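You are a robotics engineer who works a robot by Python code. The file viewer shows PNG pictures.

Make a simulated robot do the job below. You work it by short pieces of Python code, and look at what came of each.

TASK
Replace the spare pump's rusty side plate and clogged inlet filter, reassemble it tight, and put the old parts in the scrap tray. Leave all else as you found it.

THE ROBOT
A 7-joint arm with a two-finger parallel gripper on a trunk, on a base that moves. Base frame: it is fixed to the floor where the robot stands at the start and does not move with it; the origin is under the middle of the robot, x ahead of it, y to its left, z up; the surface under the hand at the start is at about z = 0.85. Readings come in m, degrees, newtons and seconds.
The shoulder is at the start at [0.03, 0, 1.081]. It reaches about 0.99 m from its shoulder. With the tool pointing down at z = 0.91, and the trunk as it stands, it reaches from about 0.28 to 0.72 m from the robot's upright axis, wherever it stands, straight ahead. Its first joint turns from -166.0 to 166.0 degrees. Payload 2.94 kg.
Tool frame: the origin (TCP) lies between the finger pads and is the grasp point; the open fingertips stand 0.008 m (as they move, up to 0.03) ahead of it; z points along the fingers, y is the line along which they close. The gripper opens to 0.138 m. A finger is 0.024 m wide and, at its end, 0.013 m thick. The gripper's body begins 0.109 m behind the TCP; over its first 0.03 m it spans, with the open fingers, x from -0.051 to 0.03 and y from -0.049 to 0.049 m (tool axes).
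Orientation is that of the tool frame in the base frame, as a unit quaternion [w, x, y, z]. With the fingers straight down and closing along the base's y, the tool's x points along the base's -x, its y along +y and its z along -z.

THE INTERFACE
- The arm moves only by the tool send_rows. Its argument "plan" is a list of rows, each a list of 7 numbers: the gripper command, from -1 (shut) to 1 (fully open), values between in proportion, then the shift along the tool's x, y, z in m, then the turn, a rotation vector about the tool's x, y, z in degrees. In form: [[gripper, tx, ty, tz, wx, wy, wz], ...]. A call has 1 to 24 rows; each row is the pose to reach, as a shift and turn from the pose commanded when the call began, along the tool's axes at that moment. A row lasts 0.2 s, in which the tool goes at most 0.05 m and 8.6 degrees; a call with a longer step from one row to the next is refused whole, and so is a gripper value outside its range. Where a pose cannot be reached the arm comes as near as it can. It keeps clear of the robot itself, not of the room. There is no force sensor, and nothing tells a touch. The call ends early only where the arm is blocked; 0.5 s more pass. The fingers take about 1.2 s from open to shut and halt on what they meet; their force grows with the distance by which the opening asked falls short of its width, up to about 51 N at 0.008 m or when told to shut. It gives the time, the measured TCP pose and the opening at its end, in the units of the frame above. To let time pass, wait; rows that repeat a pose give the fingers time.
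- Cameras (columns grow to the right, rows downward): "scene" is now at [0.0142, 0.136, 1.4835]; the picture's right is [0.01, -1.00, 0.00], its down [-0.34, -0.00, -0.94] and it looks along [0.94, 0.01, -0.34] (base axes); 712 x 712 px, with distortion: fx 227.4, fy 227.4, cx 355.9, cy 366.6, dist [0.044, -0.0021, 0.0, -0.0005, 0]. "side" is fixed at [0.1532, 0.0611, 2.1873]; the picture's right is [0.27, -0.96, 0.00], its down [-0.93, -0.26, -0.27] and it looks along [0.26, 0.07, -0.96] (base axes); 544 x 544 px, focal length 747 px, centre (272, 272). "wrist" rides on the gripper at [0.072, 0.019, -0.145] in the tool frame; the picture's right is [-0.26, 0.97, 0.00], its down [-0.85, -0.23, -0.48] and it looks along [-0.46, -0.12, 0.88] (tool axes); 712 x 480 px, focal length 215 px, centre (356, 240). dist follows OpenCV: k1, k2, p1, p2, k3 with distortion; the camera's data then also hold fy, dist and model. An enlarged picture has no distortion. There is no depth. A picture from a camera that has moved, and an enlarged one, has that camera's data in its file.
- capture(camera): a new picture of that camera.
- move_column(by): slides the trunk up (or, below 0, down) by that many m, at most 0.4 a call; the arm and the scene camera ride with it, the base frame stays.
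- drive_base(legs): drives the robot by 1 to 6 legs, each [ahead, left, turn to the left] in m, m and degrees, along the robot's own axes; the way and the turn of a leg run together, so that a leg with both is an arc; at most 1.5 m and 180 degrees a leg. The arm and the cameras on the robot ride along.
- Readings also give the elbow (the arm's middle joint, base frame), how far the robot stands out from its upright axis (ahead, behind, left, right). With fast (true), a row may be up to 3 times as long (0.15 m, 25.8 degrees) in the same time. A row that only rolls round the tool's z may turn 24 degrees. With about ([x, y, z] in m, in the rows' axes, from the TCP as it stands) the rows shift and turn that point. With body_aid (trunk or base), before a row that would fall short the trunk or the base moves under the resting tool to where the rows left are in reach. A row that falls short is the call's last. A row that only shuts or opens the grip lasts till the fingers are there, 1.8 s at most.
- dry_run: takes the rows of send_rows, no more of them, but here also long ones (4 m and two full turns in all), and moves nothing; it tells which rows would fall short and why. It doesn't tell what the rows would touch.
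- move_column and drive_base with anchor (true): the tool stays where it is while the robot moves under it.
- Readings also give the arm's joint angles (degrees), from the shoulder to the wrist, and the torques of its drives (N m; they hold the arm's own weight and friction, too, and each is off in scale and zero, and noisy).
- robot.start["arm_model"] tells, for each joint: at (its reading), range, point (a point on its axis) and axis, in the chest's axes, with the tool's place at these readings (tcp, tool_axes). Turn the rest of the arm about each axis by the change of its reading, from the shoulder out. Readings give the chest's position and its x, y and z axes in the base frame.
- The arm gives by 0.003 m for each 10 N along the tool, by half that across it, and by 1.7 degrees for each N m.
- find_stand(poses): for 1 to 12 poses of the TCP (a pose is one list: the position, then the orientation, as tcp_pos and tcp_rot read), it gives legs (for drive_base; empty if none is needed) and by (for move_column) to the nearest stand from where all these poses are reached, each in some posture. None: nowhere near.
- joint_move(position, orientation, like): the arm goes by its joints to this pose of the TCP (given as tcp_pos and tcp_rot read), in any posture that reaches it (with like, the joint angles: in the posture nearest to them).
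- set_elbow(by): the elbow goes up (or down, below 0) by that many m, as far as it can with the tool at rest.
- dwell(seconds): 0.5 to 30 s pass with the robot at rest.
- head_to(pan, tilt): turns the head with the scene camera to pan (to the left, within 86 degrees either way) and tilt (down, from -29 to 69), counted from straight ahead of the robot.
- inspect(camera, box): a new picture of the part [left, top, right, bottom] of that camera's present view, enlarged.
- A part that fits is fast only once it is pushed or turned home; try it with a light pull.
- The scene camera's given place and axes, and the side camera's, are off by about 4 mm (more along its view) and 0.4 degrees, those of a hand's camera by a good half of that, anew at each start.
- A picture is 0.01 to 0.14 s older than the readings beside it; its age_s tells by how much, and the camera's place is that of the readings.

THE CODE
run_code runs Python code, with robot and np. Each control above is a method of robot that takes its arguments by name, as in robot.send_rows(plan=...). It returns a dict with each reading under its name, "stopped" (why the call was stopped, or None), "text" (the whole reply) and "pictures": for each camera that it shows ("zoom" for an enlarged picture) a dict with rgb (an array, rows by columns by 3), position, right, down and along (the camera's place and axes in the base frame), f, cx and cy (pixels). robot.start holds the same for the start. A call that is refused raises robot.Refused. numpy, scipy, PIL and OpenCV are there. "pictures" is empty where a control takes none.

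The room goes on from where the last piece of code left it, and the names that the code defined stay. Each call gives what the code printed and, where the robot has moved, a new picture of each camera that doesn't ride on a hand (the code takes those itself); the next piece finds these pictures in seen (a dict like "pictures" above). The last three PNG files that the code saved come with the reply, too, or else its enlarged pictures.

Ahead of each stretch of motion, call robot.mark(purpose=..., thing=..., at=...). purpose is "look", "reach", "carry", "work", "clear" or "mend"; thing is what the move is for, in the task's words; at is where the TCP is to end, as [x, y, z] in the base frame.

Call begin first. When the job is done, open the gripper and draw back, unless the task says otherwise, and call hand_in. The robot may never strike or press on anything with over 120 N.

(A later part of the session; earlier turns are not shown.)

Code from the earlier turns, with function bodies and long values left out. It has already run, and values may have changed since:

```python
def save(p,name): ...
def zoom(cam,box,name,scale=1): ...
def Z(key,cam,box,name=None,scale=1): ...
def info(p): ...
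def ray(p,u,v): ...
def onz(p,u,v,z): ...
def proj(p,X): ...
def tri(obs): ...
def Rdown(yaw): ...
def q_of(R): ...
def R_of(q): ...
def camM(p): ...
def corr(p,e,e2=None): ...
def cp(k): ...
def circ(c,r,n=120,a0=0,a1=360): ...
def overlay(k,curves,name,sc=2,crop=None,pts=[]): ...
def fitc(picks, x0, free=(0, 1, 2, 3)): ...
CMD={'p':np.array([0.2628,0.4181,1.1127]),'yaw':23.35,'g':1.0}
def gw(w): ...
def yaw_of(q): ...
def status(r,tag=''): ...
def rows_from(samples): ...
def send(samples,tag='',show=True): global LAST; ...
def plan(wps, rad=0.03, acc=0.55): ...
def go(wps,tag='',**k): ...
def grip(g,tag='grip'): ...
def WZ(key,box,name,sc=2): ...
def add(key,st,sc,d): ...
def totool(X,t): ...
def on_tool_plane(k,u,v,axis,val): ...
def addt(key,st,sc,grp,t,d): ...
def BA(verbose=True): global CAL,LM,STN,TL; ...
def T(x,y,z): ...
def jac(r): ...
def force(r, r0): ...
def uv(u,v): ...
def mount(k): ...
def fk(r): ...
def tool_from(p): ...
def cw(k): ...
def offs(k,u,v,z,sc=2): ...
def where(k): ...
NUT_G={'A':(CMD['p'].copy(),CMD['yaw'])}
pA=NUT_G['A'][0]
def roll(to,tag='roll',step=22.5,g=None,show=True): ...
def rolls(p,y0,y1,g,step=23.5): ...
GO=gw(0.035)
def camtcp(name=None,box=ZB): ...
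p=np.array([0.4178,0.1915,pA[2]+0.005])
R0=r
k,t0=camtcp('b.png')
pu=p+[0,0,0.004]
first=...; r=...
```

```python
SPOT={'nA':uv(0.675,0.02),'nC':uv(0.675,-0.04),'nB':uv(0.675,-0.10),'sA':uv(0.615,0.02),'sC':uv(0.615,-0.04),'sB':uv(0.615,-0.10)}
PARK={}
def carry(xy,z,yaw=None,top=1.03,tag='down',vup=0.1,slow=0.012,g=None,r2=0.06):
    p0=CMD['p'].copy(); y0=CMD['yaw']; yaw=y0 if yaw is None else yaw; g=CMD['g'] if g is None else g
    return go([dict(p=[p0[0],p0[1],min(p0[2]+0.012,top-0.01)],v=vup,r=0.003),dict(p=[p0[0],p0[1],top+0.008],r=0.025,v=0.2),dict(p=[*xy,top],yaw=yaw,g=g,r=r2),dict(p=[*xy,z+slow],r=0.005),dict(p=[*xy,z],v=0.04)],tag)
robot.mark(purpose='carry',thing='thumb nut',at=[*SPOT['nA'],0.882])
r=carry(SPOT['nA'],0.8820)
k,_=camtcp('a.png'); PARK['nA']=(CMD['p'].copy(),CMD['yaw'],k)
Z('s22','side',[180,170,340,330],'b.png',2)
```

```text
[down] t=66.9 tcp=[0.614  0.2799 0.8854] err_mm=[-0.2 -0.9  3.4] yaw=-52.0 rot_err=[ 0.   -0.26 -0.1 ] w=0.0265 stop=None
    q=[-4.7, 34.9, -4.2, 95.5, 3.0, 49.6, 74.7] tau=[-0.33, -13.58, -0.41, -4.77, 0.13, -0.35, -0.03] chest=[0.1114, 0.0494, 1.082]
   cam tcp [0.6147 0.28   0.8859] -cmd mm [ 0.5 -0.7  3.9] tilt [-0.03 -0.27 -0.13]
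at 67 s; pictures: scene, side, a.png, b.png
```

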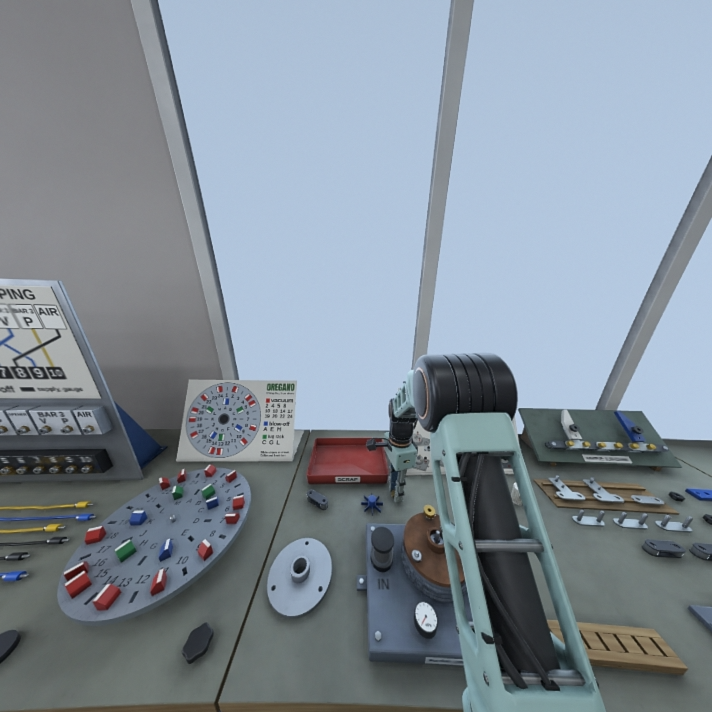

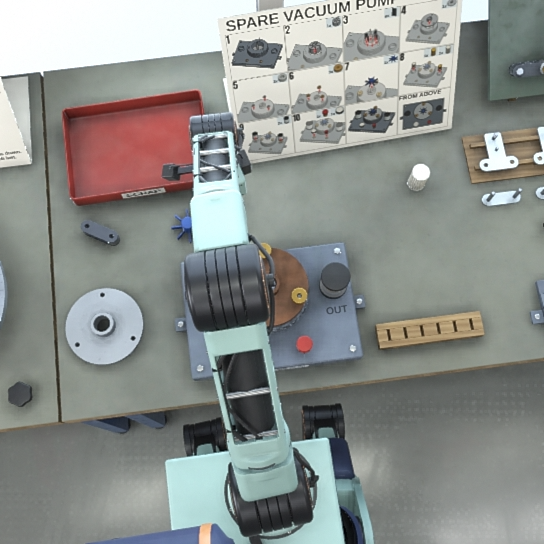

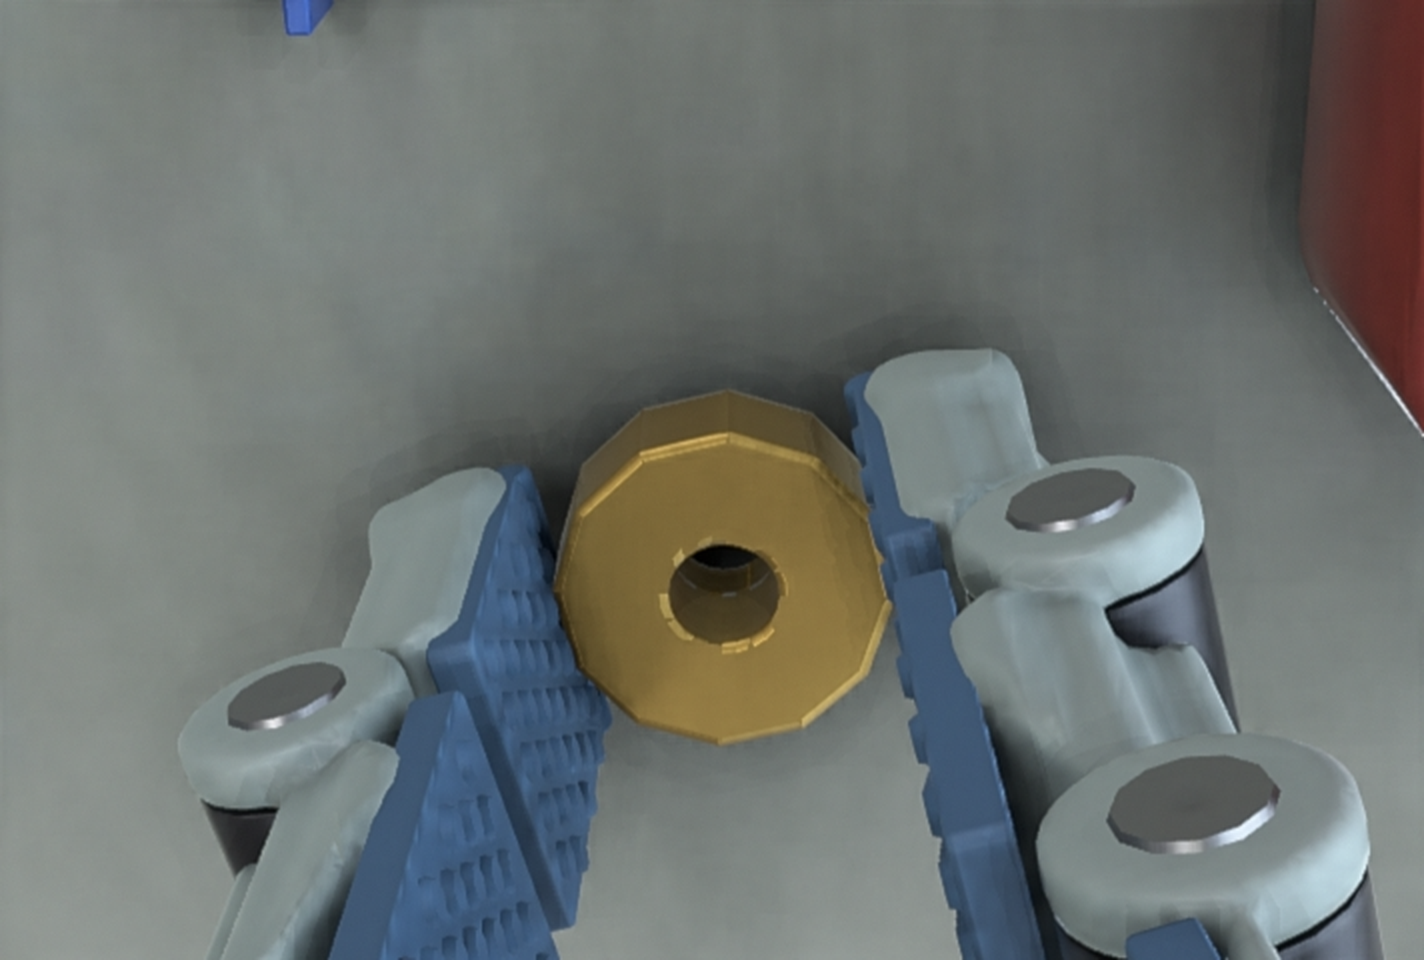

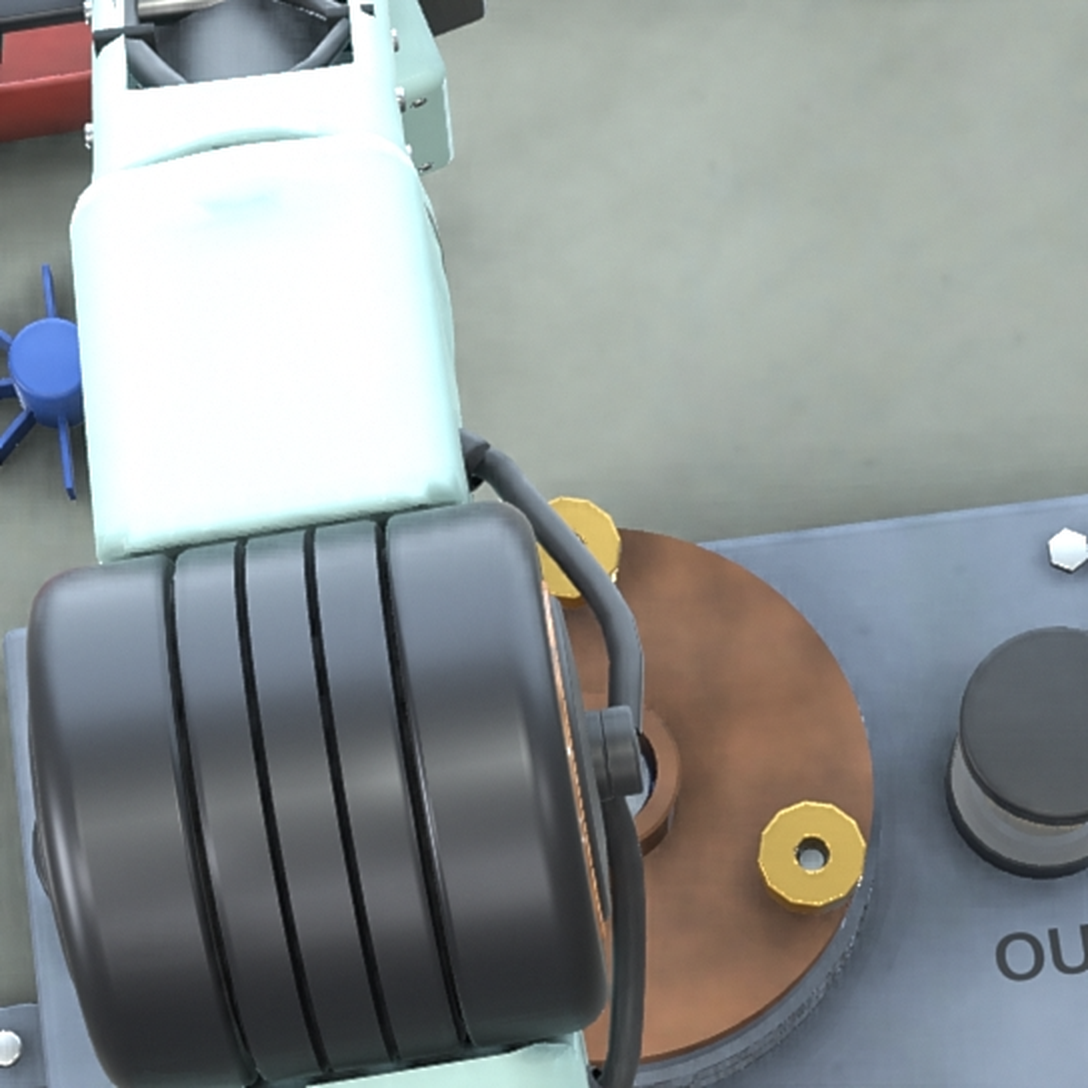

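```python
def release(g,dz=0.0,tag='open'):
    p=CMD['p']+[0,0,dz]; rows=([(p,CMD['yaw'],CMD['g'])] if dz else [])+[(p,CMD['yaw'],g)]
    return send(rows,tag)
robot.mark(purpose='clear',thing='thumb nut',at=[*SPOT['nA'],0.95])
r=release(gw(0.038),0.0028); k,_=camtcp(); PARK['nA']=(CMD['p'].copy(),CMD['yaw'],k)
BIAS=np.array([-0.5,-0.7,0.3])*1e-3
C=LM['C']
robot.mark(purpose='reach',thing='thumb nut',at=[C[0],C[1],0.9815])
r=carry(T(*C)[:2],0.9812,top=1.022,tag='at C',slow=0.02,r2=0.03)
k,_=camtcp('a.png'); print(k)
```

```text
[open] t=67.5 tcp=[0.6146 0.2815 0.8838] err_mm=[ 0.4  0.7 -1. ] yaw=-52.0 rot_err=[-0.05 -0.1  -0.1 ] w=0.0378 stop=None
    q=[-4.7, 34.9, -4.2, 95.6, 3.0, 49.6, 74.7] tau=[-0.39, -16.98, -0.41, -6.11, 0.0, -0.11, 0.01] chest=[0.1114, 0.0497, 1.0818]
   cam tcp [0.6153 0.2795 0.8855] -cmd mm [ 1.1 -1.3  0.7] tilt [ 0.03 -0.18 -0.18]
[at C] t=70.1 tcp=[0.5165 0.1794 0.9802] err_mm=[-0.8 -0.  -1. ] yaw=-52.0 rot_err=[-0.05 -0.1  -0.21] w=0.0378 stop=None
    q=[-1.5, 9.3, -7.9, 116.7, 1.4, 54.0, 68.2] tau=[-0.12, -10.64, -0.5, -6.42, 0.03, -0.11, -0.02] chest=[0.1114, 0.0497, 1.0819]
   cam tcp [0.5167 0.1784 0.9823] -cmd mm [-0.6 -1.   1.1] tilt [-0.15 -0.02 -0.18]
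w125
at 70 s; pictures: scene, side, a.png
```

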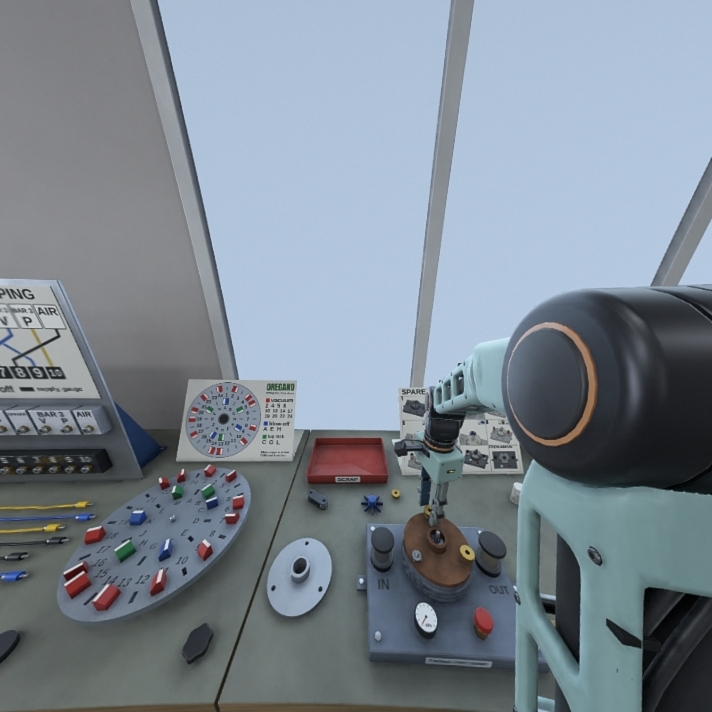

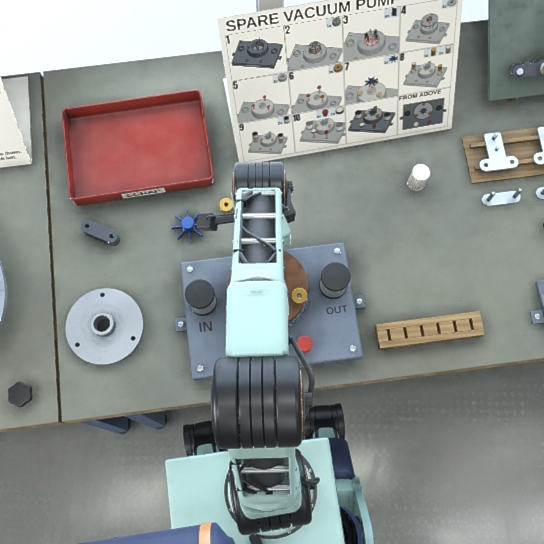

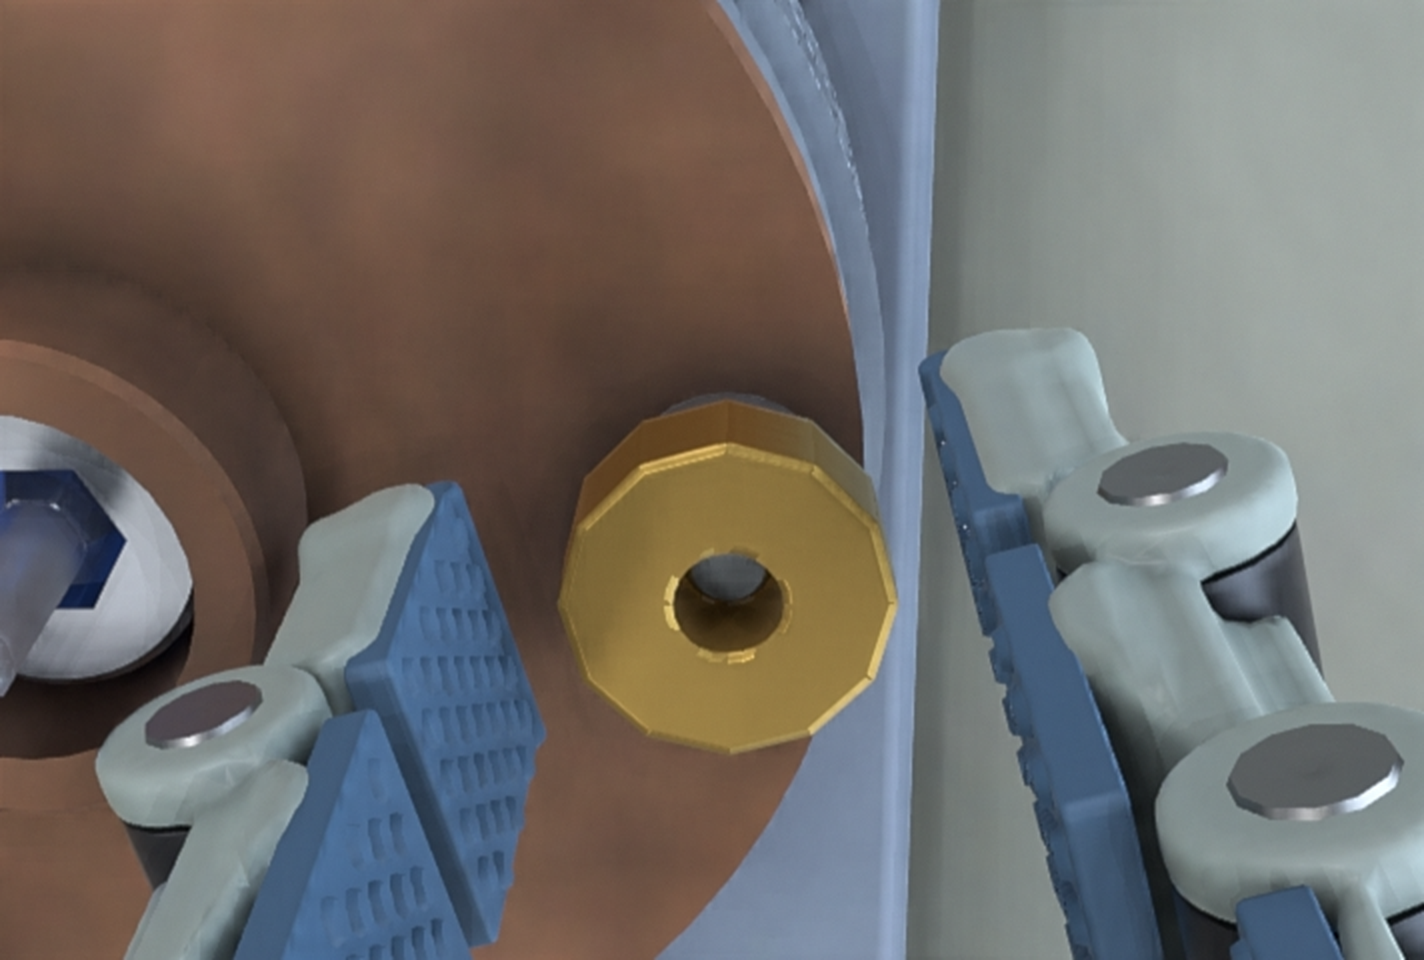

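```python
PITCH=0.00125
def unscrew(name,hi,total=1475):
    pb=CMD['p'].copy(); NUT_G[name]=(pb.copy(),CMD['yaw']); done=0; lo=hi-330
    r=grip(-1); R0=r
    while True:
        y0=CMD['yaw']; y1=min(hi,y0+total-done); p=pb+[0,0,done/360*PITCH]; pu=p+[0,0,0.0035]
        r=send([(pu,y0+7,-1)]+rolls(pu,y0+7,y1,-1),f'unscrew {name}'); done+=y1-y0; F=force(r,R0); print('   turned',done)
        k,t=camtcp('a.png')
        if done>=total-1 or F[2]<3.0: return done,F,k
        p=pb+[0,0,done/360*PITCH]
        r=send([(p,y1,-1),(p,y1,GO)]+rolls(p,y1,lo,GO)+[(p,lo,-1)],'regrip'); R0=r
        if not 0.024<r['grip_width']<0.029: raise RuntimeError('grip')
robot.mark(purpose='work',thing='thumb nut',at=[C[0],C[1],0.99])
res=unscrew('C',183); print(res)
Z('c23','scene',[400,490,470,560],'c.png',1.3)
```

```text
[grip] t=71.1 tcp=[0.5167 0.1795 0.9802] err_mm=[-0.6  0.1 -1. ] yaw=-52.0 rot_err=[-0.1  -0.21 -0.21] w=0.0268 stop=None
    q=[-1.5, 9.3, -7.9, 116.7, 1.4, 53.9, 68.2] tau=[-0.03, -10.29, -0.49, -6.62, 0.02, 0.2, -0.01] chest=[0.1115, 0.0498, 1.0819]
[unscrew C] t=73.9 tcp=[0.5172 0.1778 0.9822] err_mm=[-0.1 -1.6 -2.5] yaw=183.0 rot_err=[-0.11 -0.23 -0.02] w=0.0268 stop=None
    q=[19.1, 9.4, 14.5, 116.6, -3.1, 54.1, -162.9] tau=[-1.16, -13.43, 1.84, -8.77, 0.73, 0.4, -0.03] chest=[0.1133, 0.0493, 1.0818]
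    F [-2.2  3.7  8.6] M [-0.19 -0.07  0.03]
   turned 235.0
   cam tcp [0.5172 0.1784 0.9841] -cmd mm [-0.1 -1.  -0.6] tilt [-0.08 -0.24  0.16]
[regrip] t=78.6 tcp=[0.5178 0.1784 0.9825] err_mm=[ 0.5 -1.   0.5] yaw=-147.0 rot_err=[-0.08 -0.14 -0.23] w=0.0263 stop=None
    q=[-11.2, 9.7, -18.7, 116.5, 3.8, 54.3, 161.1] tau=[-0.79, -10.01, 0.19, -7.03, 0.48, 0.2, -0.04] chest=[0.1113, 0.0498, 1.0821]
[unscrew C] t=82.1 tcp=[0.5169 0.1792 0.9837] err_mm=[-0.4 -0.2 -1.8] yaw=183.0 rot_err=[-0.    0.11  0.09] w=0.0263 stop=None
    q=[17.7, 9.5, 12.9, 116.2, -2.6, 54.7, -163.4] tau=[-1.32, -11.77, 1.8, -8.9, 0.79, -0.19, -0.01] chest=[0.1114, 0.0497, 1.0821]
    F [0.5 2.9 4.2] M [-0.26 -0.09 -0.02]
   turned 565.0
   cam tcp [0.5176 0.1783 0.9845] -cmd mm [ 0.3 -1.2 -1. ] tilt [-0.02  0.09  0.23]
[regrip] t=86.7 tcp=[0.5169 0.1792 0.9833] err_mm=[-0.4 -0.2  0.1] yaw=-147.0 rot_err=[0.22 0.07 0.1 ] w=0.026 stop=None
    q=[-11.9, 9.8, -19.7, 116.4, 4.2, 54.5, 160.2] tau=[-0.2, -10.05, -0.5, -7.04, 0.11, 0.05, -0.06] chest=[0.1112, 0.0499, 1.0821]
[unscrew C] t=90.2 tcp=[0.5167 0.1796 0.9847] err_mm=[-0.6  0.2 -2. ] yaw=183.0 rot_err=[ 0.12 -0.11 -0.02] w=0.026 stop=None
    q=[16.9, 9.2, 11.9, 116.4, -2.3, 54.5, -163.5] tau=[-1.4, -12.8, 1.86, -9.74, 0.82, 0.04, -0.05] chest=[0.1118, 0.0498, 1.0821]
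    F [-0.7  4.4  8.1] M [-0.29  0.09  0.  ]
   turned 895.0
   cam tcp [0.5172 0.1783 0.9848] -cmd mm [-0.1 -1.2 -1.9] tilt [ 0.03 -0.1  -0.07]
[regrip] t=94.9 tcp=[0.5174 0.1779 0.983 ] err_mm=[ 0.1 -1.5 -1.3] yaw=-147.0 rot_err=[0.19 0.17 0.1 ] w=0.026 stop=None
    q=[-12.4, 9.8, -20.1, 116.3, 4.2, 54.7, 160.1] tau=[-1.28, -10.2, -0.01, -6.8, 0.36, 0.05, 0.05] chest=[0.1113, 0.0498, 1.0821]
[unscrew C] t=98.4 tcp=[0.5171 0.1783 0.984 ] err_mm=[-0.2 -1.1 -3.8] yaw=183.0 rot_err=[-0.11 -0.    0.09] w=0.026 stop=None
    q=[16.2, 9.2, 11.3, 116.3, -2.4, 54.8, -163.7] tau=[-0.9, -12.86, 1.83, -8.66, 0.67, 0.15, -0.02] chest=[0.1117, 0.0498, 1.0821]
    F [-1.2  1.8  6.9] M [-0.08 -0.06  0.08]
   turned 1225.0
   cam tcp [0.5168 0.1774 0.9853] -cmd mm [-0.5 -2.1 -2.5] tilt [-0.15 -0.02  0.34]
[regrip] t=103.0 tcp=[0.5173 0.1783 0.9839] err_mm=[ 0.  -1.1 -1.6] yaw=-147.0 rot_err=[-0.25  0.04 -0.23] w=0.0264 stop=None
    q=[-13.1, 9.7, -20.6, 116.2, 3.8, 54.8, 161.0] tau=[-0.93, -10.26, -0.44, -6.9, 0.22, -0.02, 0.01] chest=[0.1113, 0.0498, 1.0821]
[unscrew C] t=106.2 tcp=[0.5173 0.1785 0.9888] err_mm=[ 0.  -0.9 -0.2] yaw=103.0 rot_err=[-0.09  0.07 -0.18] w=0.0264 stop=None
    q=[8.8, 8.9, 3.3, 115.8, -0.6, 55.5, -84.9] tau=[-0.28, -11.04, -0.01, -6.59, 0.11, -0.03, 0.0] chest=[0.1115, 0.05, 1.0821]
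    F [-1.1 -0.4  0.6] M [ 0.01 -0.31  0.02]
   turned 1475.0
   cam tcp [0.5168 0.1795 0.9881] -cmd mm [-0.5  0.  -0.9] tilt [-0.15  0.2  -0.05]
(1475.0, array([-1.12076952, -0.41509072,  0.59691571,  0.00943484, -0.30827221,
        0.01539118]), 'w130')
at 106 s; pictures: scene, side, a.png, c.png
```

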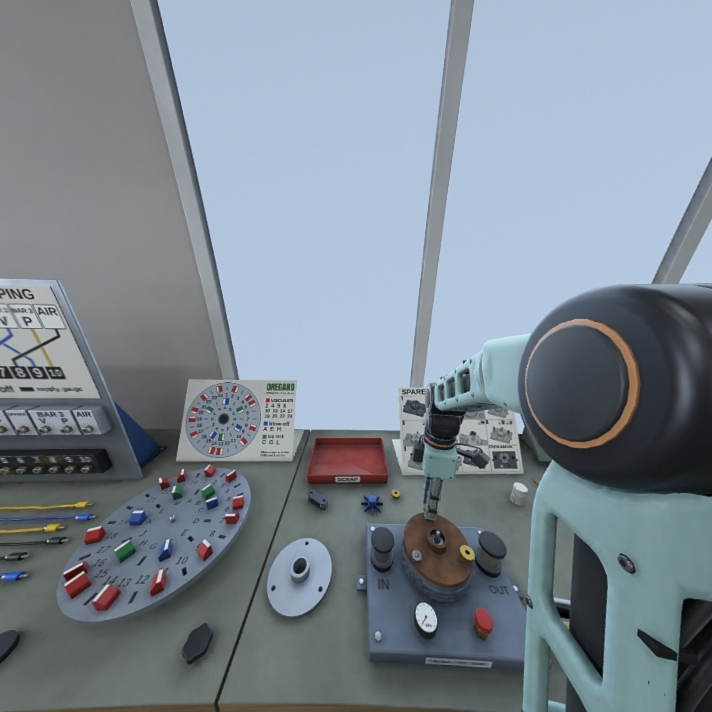

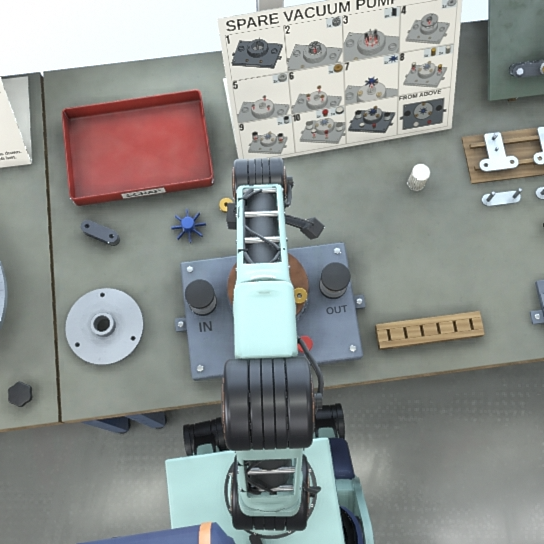

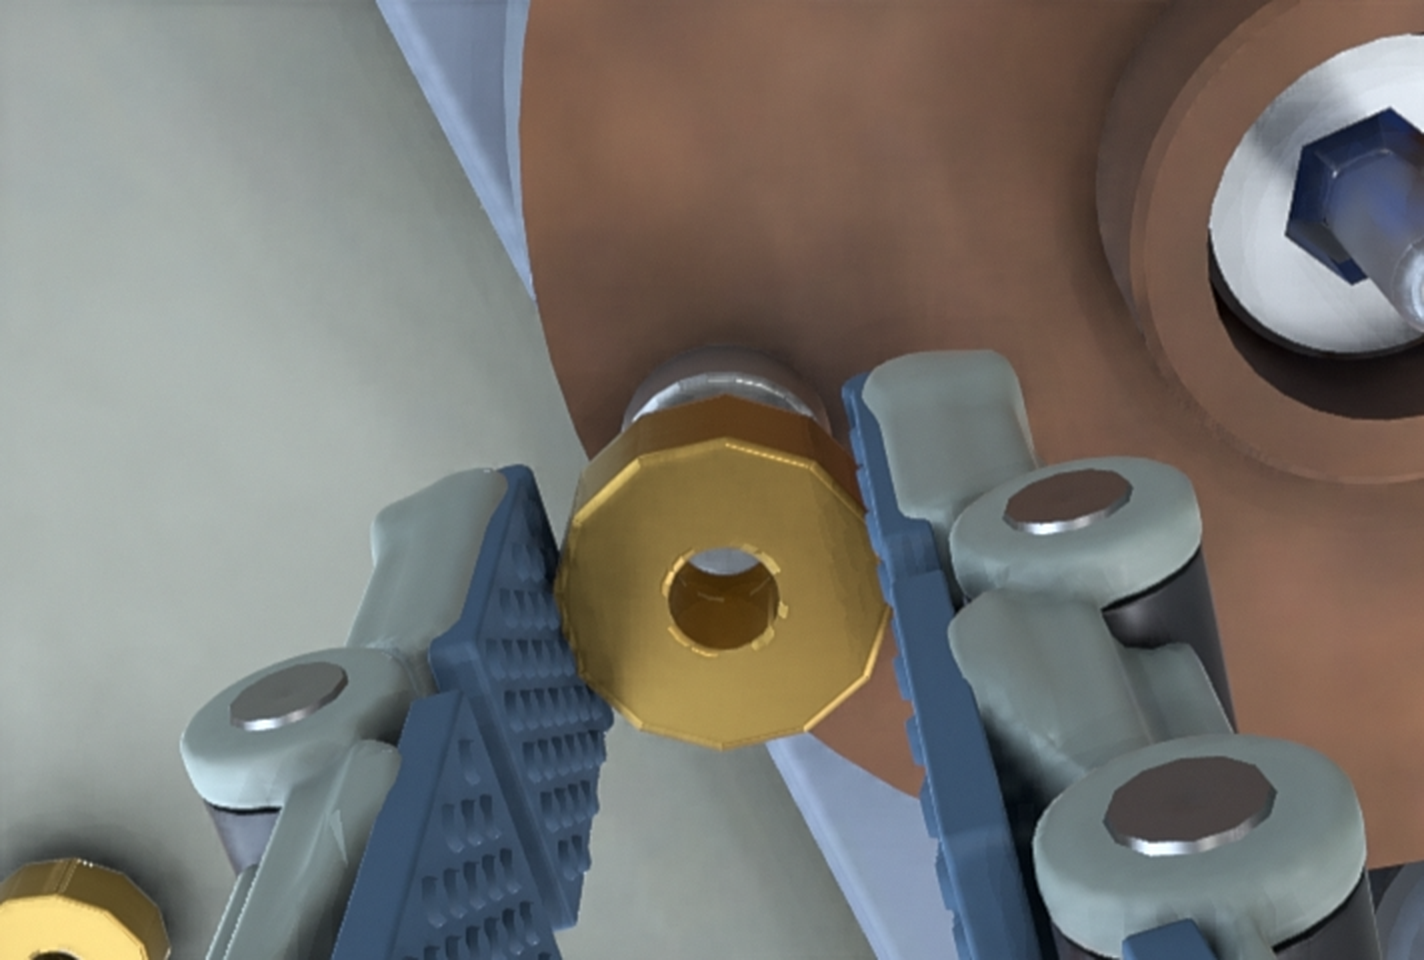

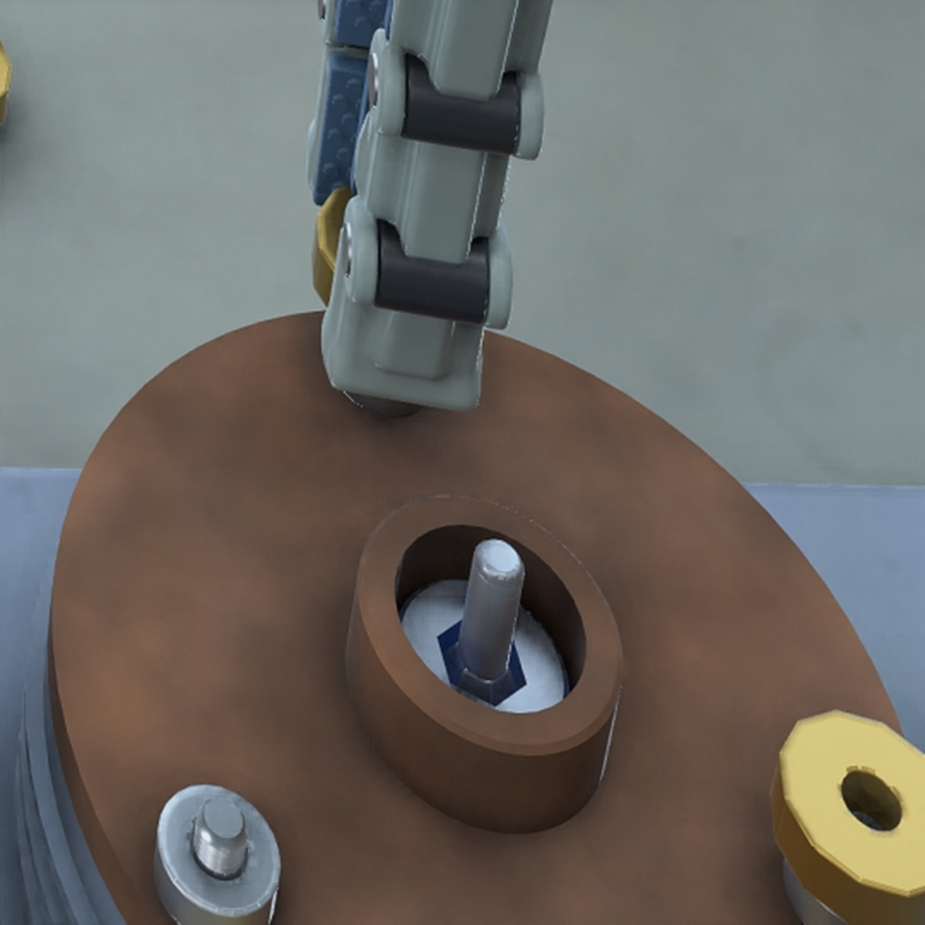

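```python
robot.mark(purpose='carry',thing='thumb nut',at=[*SPOT['nC'],0.884])
r=carry(SPOT['nC'],0.8840,yaw=33,top=1.015)
k,_=camtcp('b.png')
robot.mark(purpose='clear',thing='thumb nut',at=[*SPOT['nC'],0.95])
r=release(gw(0.038)); k,_=camtcp(); PARK['nC']=(CMD['p'].copy(),CMD['yaw'],k)
B=LM['B']
robot.mark(purpose='reach',thing='thumb nut',at=[B[0],B[1],0.9815])
r=carry(T(*B)[:2],0.9812,yaw=-52,top=1.025,tag='at B',slow=0.02,r2=0.025)
k,_=camtcp('a.png'); print(k)
```

```text
[down] t=109.3 tcp=[0.6391 0.2258 0.8859] err_mm=[1.6 0.3 1.9] yaw=33.0 rot_err=[-0.04 -0.25  0.1 ] w=0.0264 stop=None
    q=[1.5, 35.2, -4.7, 95.0, 3.5, 49.8, -17.3] tau=[0.23, -16.45, -0.4, -6.03, 0.07, 0.02, -0.04] chest=[0.1111, 0.0499, 1.0821]
   cam tcp [0.6373 0.2251 0.8855] -cmd mm [-0.2 -0.3  1.5] tilt [ 0.09 -0.17  0.1 ]
[open] t=110.1 tcp=[0.6379 0.2261 0.8843] err_mm=[0.4 0.6 0.3] yaw=33.0 rot_err=[-0.04 -0.25  0.1 ] w=0.0383 stop=None
    q=[1.5, 35.2, -4.7, 95.1, 3.5, 49.6, -17.3] tau=[-0.31, -16.55, -0.88, -6.52, 0.04, 0.06, 0.01] chest=[0.1112, 0.0499, 1.0821]
   cam tcp [0.6382 0.227  0.8836] -cmd mm [ 0.7  1.5 -0.4] tilt [ 0.09 -0.12  0.  ]
[at B] t=114.1 tcp=[0.4559 0.1    0.9811] err_mm=[-0.8  0.5 -0.1] yaw=-52.0 rot_err=[-0.05 -0.1  -0.1 ] w=0.0383 stop=None
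    q=[-0.7, -2.0, -16.6, 130.0, -0.9, 51.7, 60.1] tau=[-0.43, -6.43, -0.07, -6.27, 0.09, -0.06, -0.04] chest=[0.1113, 0.0499, 1.0821]
   cam tcp [0.4563 0.0992 0.9813] -cmd mm [-0.4 -0.4  0.1] tilt [-0.13 -0.17 -0.14]
w133
at 114 s; pictures: scene, side, b.png, a.png
```

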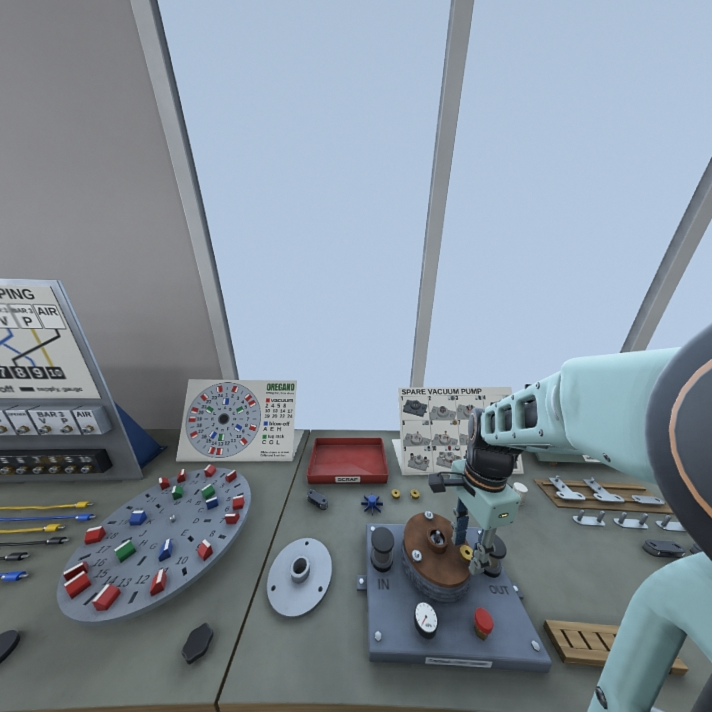

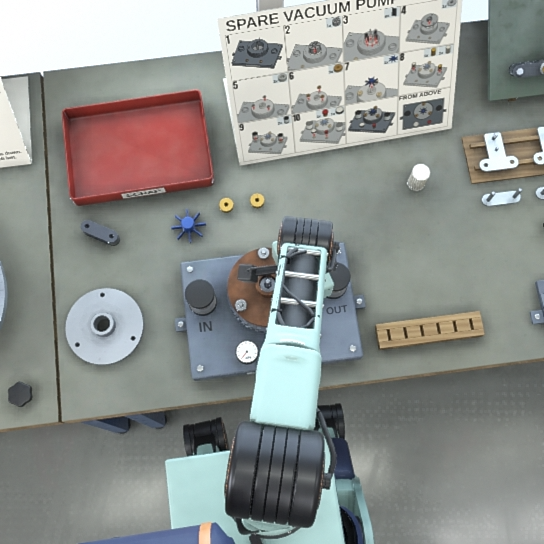

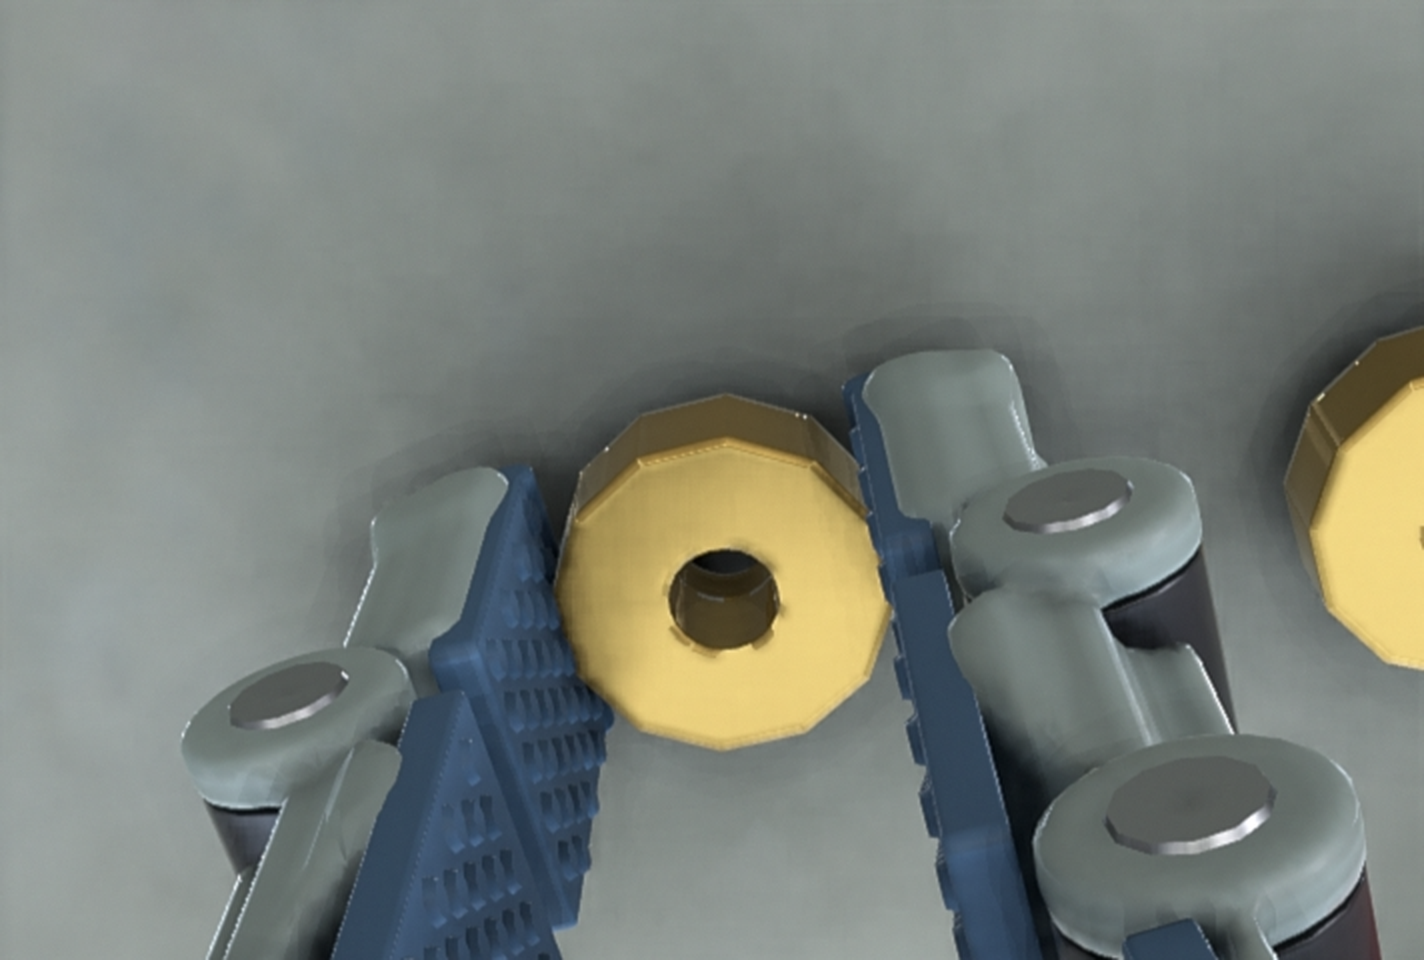

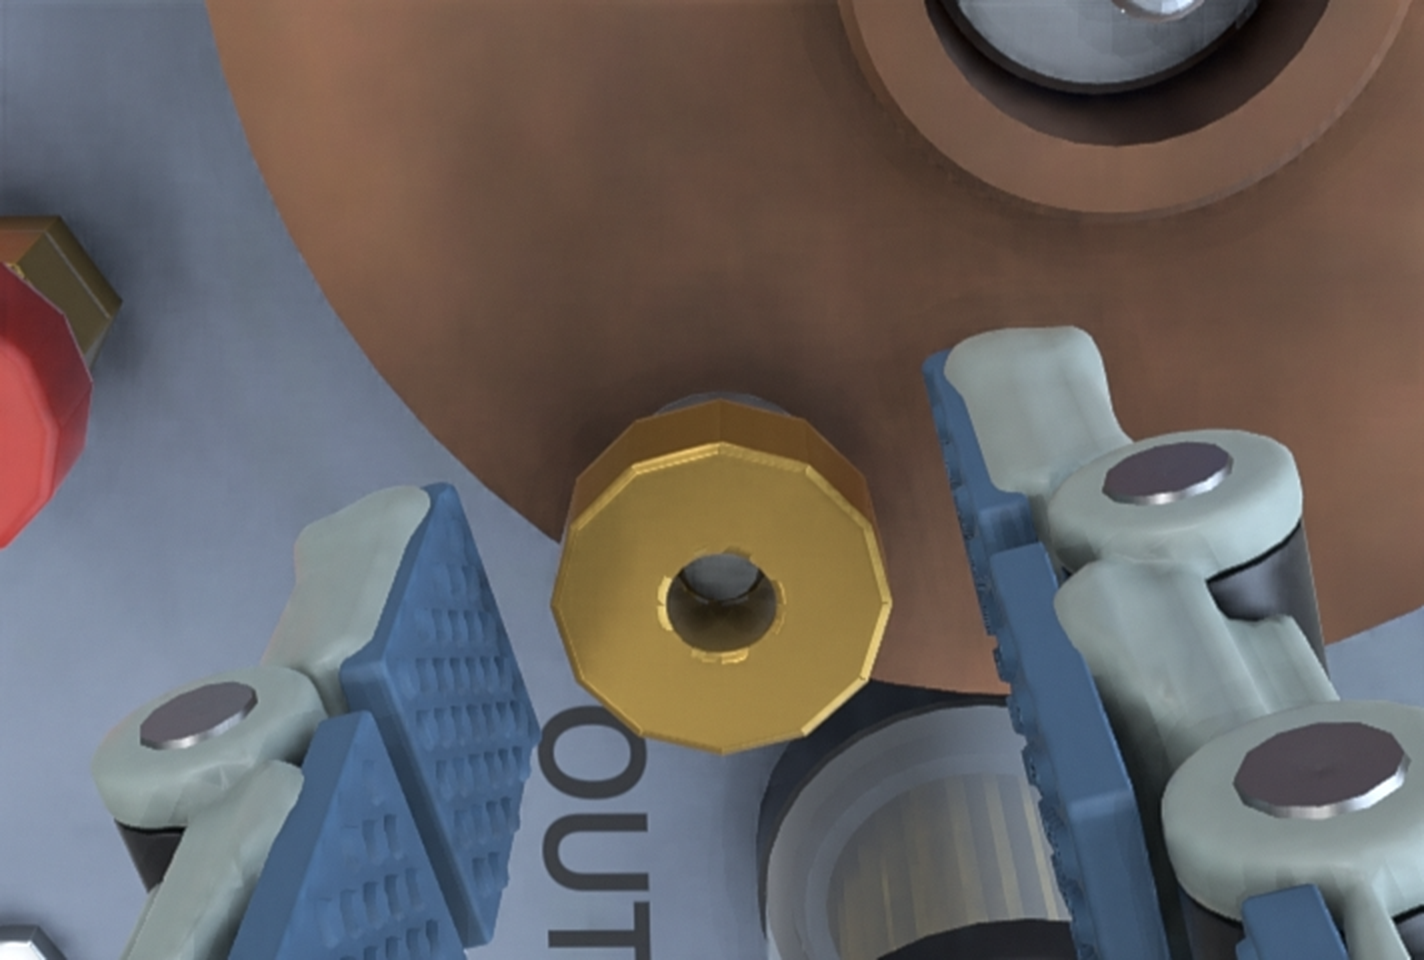

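```python
robot.mark(purpose='work',thing='thumb nut',at=[B[0],B[1],0.99])
res=unscrew('B',173); print(res)
Z('c24','scene',[395,500,485,590],'c.png',1.5)
```

```text
[grip] t=115.1 tcp=[0.4555 0.0999 0.9808] err_mm=[-1.2  0.4 -0.4] yaw=-52.0 rot_err=[-0.05 -0.1  -0.1 ] w=0.027 stop=None
    q=[-0.7, -1.9, -16.6, 130.0, -1.0, 51.7, 60.1] tau=[-0.33, -6.94, 0.27, -6.94, 0.14, -0.16, -0.02] chest=[0.1112, 0.0499, 1.0821]
[unscrew B] t=117.8 tcp=[0.4568 0.0983 0.9831] err_mm=[ 0.1 -1.2 -1.6] yaw=173.0 rot_err=[-0.01 -0.11 -0.11] w=0.027 stop=None
    q=[-5.2, -2.1, -21.3, 129.9, -1.0, 51.8, -165.1] tau=[-1.93, -9.97, 1.23, -9.28, 0.95, -0.01, -0.05] chest=[0.1117, 0.0496, 1.0821]
    F [-1.4  3.5  9.3] M [ 0.07 -0.07  0.03]
   turned 225.0
   cam tcp [0.4569 0.098  0.9809] -cmd mm [ 0.2 -1.5 -3.8] tilt [-0.04 -0.18  0.06]
[regrip] t=122.4 tcp=[0.4563 0.0985 0.983 ] err_mm=[-0.4 -1.   1. ] yaw=-157.0 rot_err=[-0.16  0.2  -0.4 ] w=0.0266 stop=None
    q=[4.5, -1.7, -11.7, 129.7, -0.6, 52.2, 164.7] tau=[-1.24, -7.31, 0.87, -6.63, 0.62, 0.11, 0.03] chest=[0.1113, 0.0497, 1.0821]
[unscrew B] t=125.9 tcp=[0.4564 0.0979 0.9826] err_mm=[-0.3 -1.6 -2.9] yaw=173.0 rot_err=[ 0.01  0.11 -0.22] w=0.0266 stop=None
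    q=[-2.8, -2.0, -19.0, 129.6, -0.8, 52.4, -165.4] tau=[-0.59, -9.27, 0.05, -8.84, 0.09, 0.18, -0.06] chest=[0.1116, 0.05, 1.0821]
    F [ 0.4 -2.5  7.3] M [0.07 0.09 0.09]
   turned 555.0
   cam tcp [0.456  0.0982 0.9829] -cmd mm [-0.7 -1.3 -2.6] tilt [0.1  0.17 0.05]
[regrip] t=130.5 tcp=[0.4563 0.0981 0.983 ] err_mm=[-0.4 -1.4 -0.1] yaw=-157.0 rot_err=[-0.25  0.07 -0.51] w=0.0259 stop=None
    q=[6.7, -1.9, -9.3, 129.6, -0.8, 52.4, 165.1] tau=[-1.06, -7.21, 0.67, -6.64, 0.53, 0.0, 0.0] chest=[0.1113, 0.0497, 1.0821]
[unscrew B] t=134.0 tcp=[0.4572 0.0986 0.9836] err_mm=[ 0.5 -0.9 -3. ] yaw=173.0 rot_err=[-0.22  0.13  0.12] w=0.0259 stop=None
    q=[-1.3, -2.1, -17.4, 129.5, -0.9, 52.7, -165.4] tau=[-1.17, -8.85, 0.88, -8.48, 0.56, 0.01, -0.04] chest=[0.1116, 0.0498, 1.0821]
    F [0.2 0.4 5.8] M [-0.03  0.07  0.04]
   turned 885.0
   cam tcp [0.4561 0.0974 0.9846] -cmd mm [-0.6 -2.1 -2. ] tilt [-0.09  0.13  0.08]
[regrip] t=138.6 tcp=[0.4571 0.0986 0.9837] err_mm=[ 0.4 -0.9 -0.6] yaw=-157.0 rot_err=[-0.02  0.11 -0.04] w=0.0259 stop=None
    q=[8.3, -2.1, -8.0, 129.6, -0.4, 52.5, 164.3] tau=[-1.08, -7.25, 0.69, -6.2, 0.59, 0.11, 0.01] chest=[0.1113, 0.0497, 1.0821]
[unscrew B] t=142.0 tcp=[0.4557 0.0979 0.9851] err_mm=[-1.  -1.6 -2.7] yaw=173.0 rot_err=[-0.11  0.01 -0.45] w=0.0259 stop=None
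    q=[-0.4, -2.3, -16.4, 129.4, -0.9, 52.9, -164.7] tau=[-1.63, -8.63, 0.8, -7.06, 0.67, 0.38, -0.03] chest=[0.1116, 0.0497, 1.0821]
    F [-1.2  0.5  4.6] M [-0.03 -0.04  0.04]
   turned 1215.0
   cam tcp [0.4555 0.0977 0.9863] -cmd mm [-1.2 -1.8 -1.5] tilt [-0.13  0.12 -0.45]
[regrip] t=146.7 tcp=[0.4557 0.0979 0.9854] err_mm=[-1.  -1.6 -0. ] yaw=-157.0 rot_err=[-0.18 -0.27 -0.27] w=0.0262 stop=None
    q=[9.2, -2.4, -7.0, 129.6, -0.6, 52.5, 164.8] tau=[-1.08, -7.36, 0.8, -6.4, 0.47, 0.09, 0.0] chest=[0.1113, 0.0497, 1.0821]
[unscrew B] t=149.6 tcp=[0.4564 0.0992 0.988 ] err_mm=[-0.3 -0.3 -0.9] yaw=103.0 rot_err=[-0.11  0.23  0.07] w=0.0262 stop=None
    q=[1.9, -2.5, -14.2, 129.1, -0.7, 53.4, -95.6] tau=[-0.55, -6.75, -0.02, -6.52, -0.07, -0.12, 0.02] chest=[0.1112, 0.0499, 1.0821]
    F [ 1.5 -2.1 -1.4] M [-0.07  0.09 -0.02]
   turned 1475.0
   cam tcp [0.4548 0.0992 0.988 ] -cmd mm [-1.9 -0.3 -0.9] tilt [-0.05  0.19  0.07]
(1475.0, array([ 1.47531984, -2.1170811 , -1.36262927, -0.06823573,  0.09284344,
       -0.01794926]), 'w138')
at 150 s; pictures: scene, side, a.png, c.png
```

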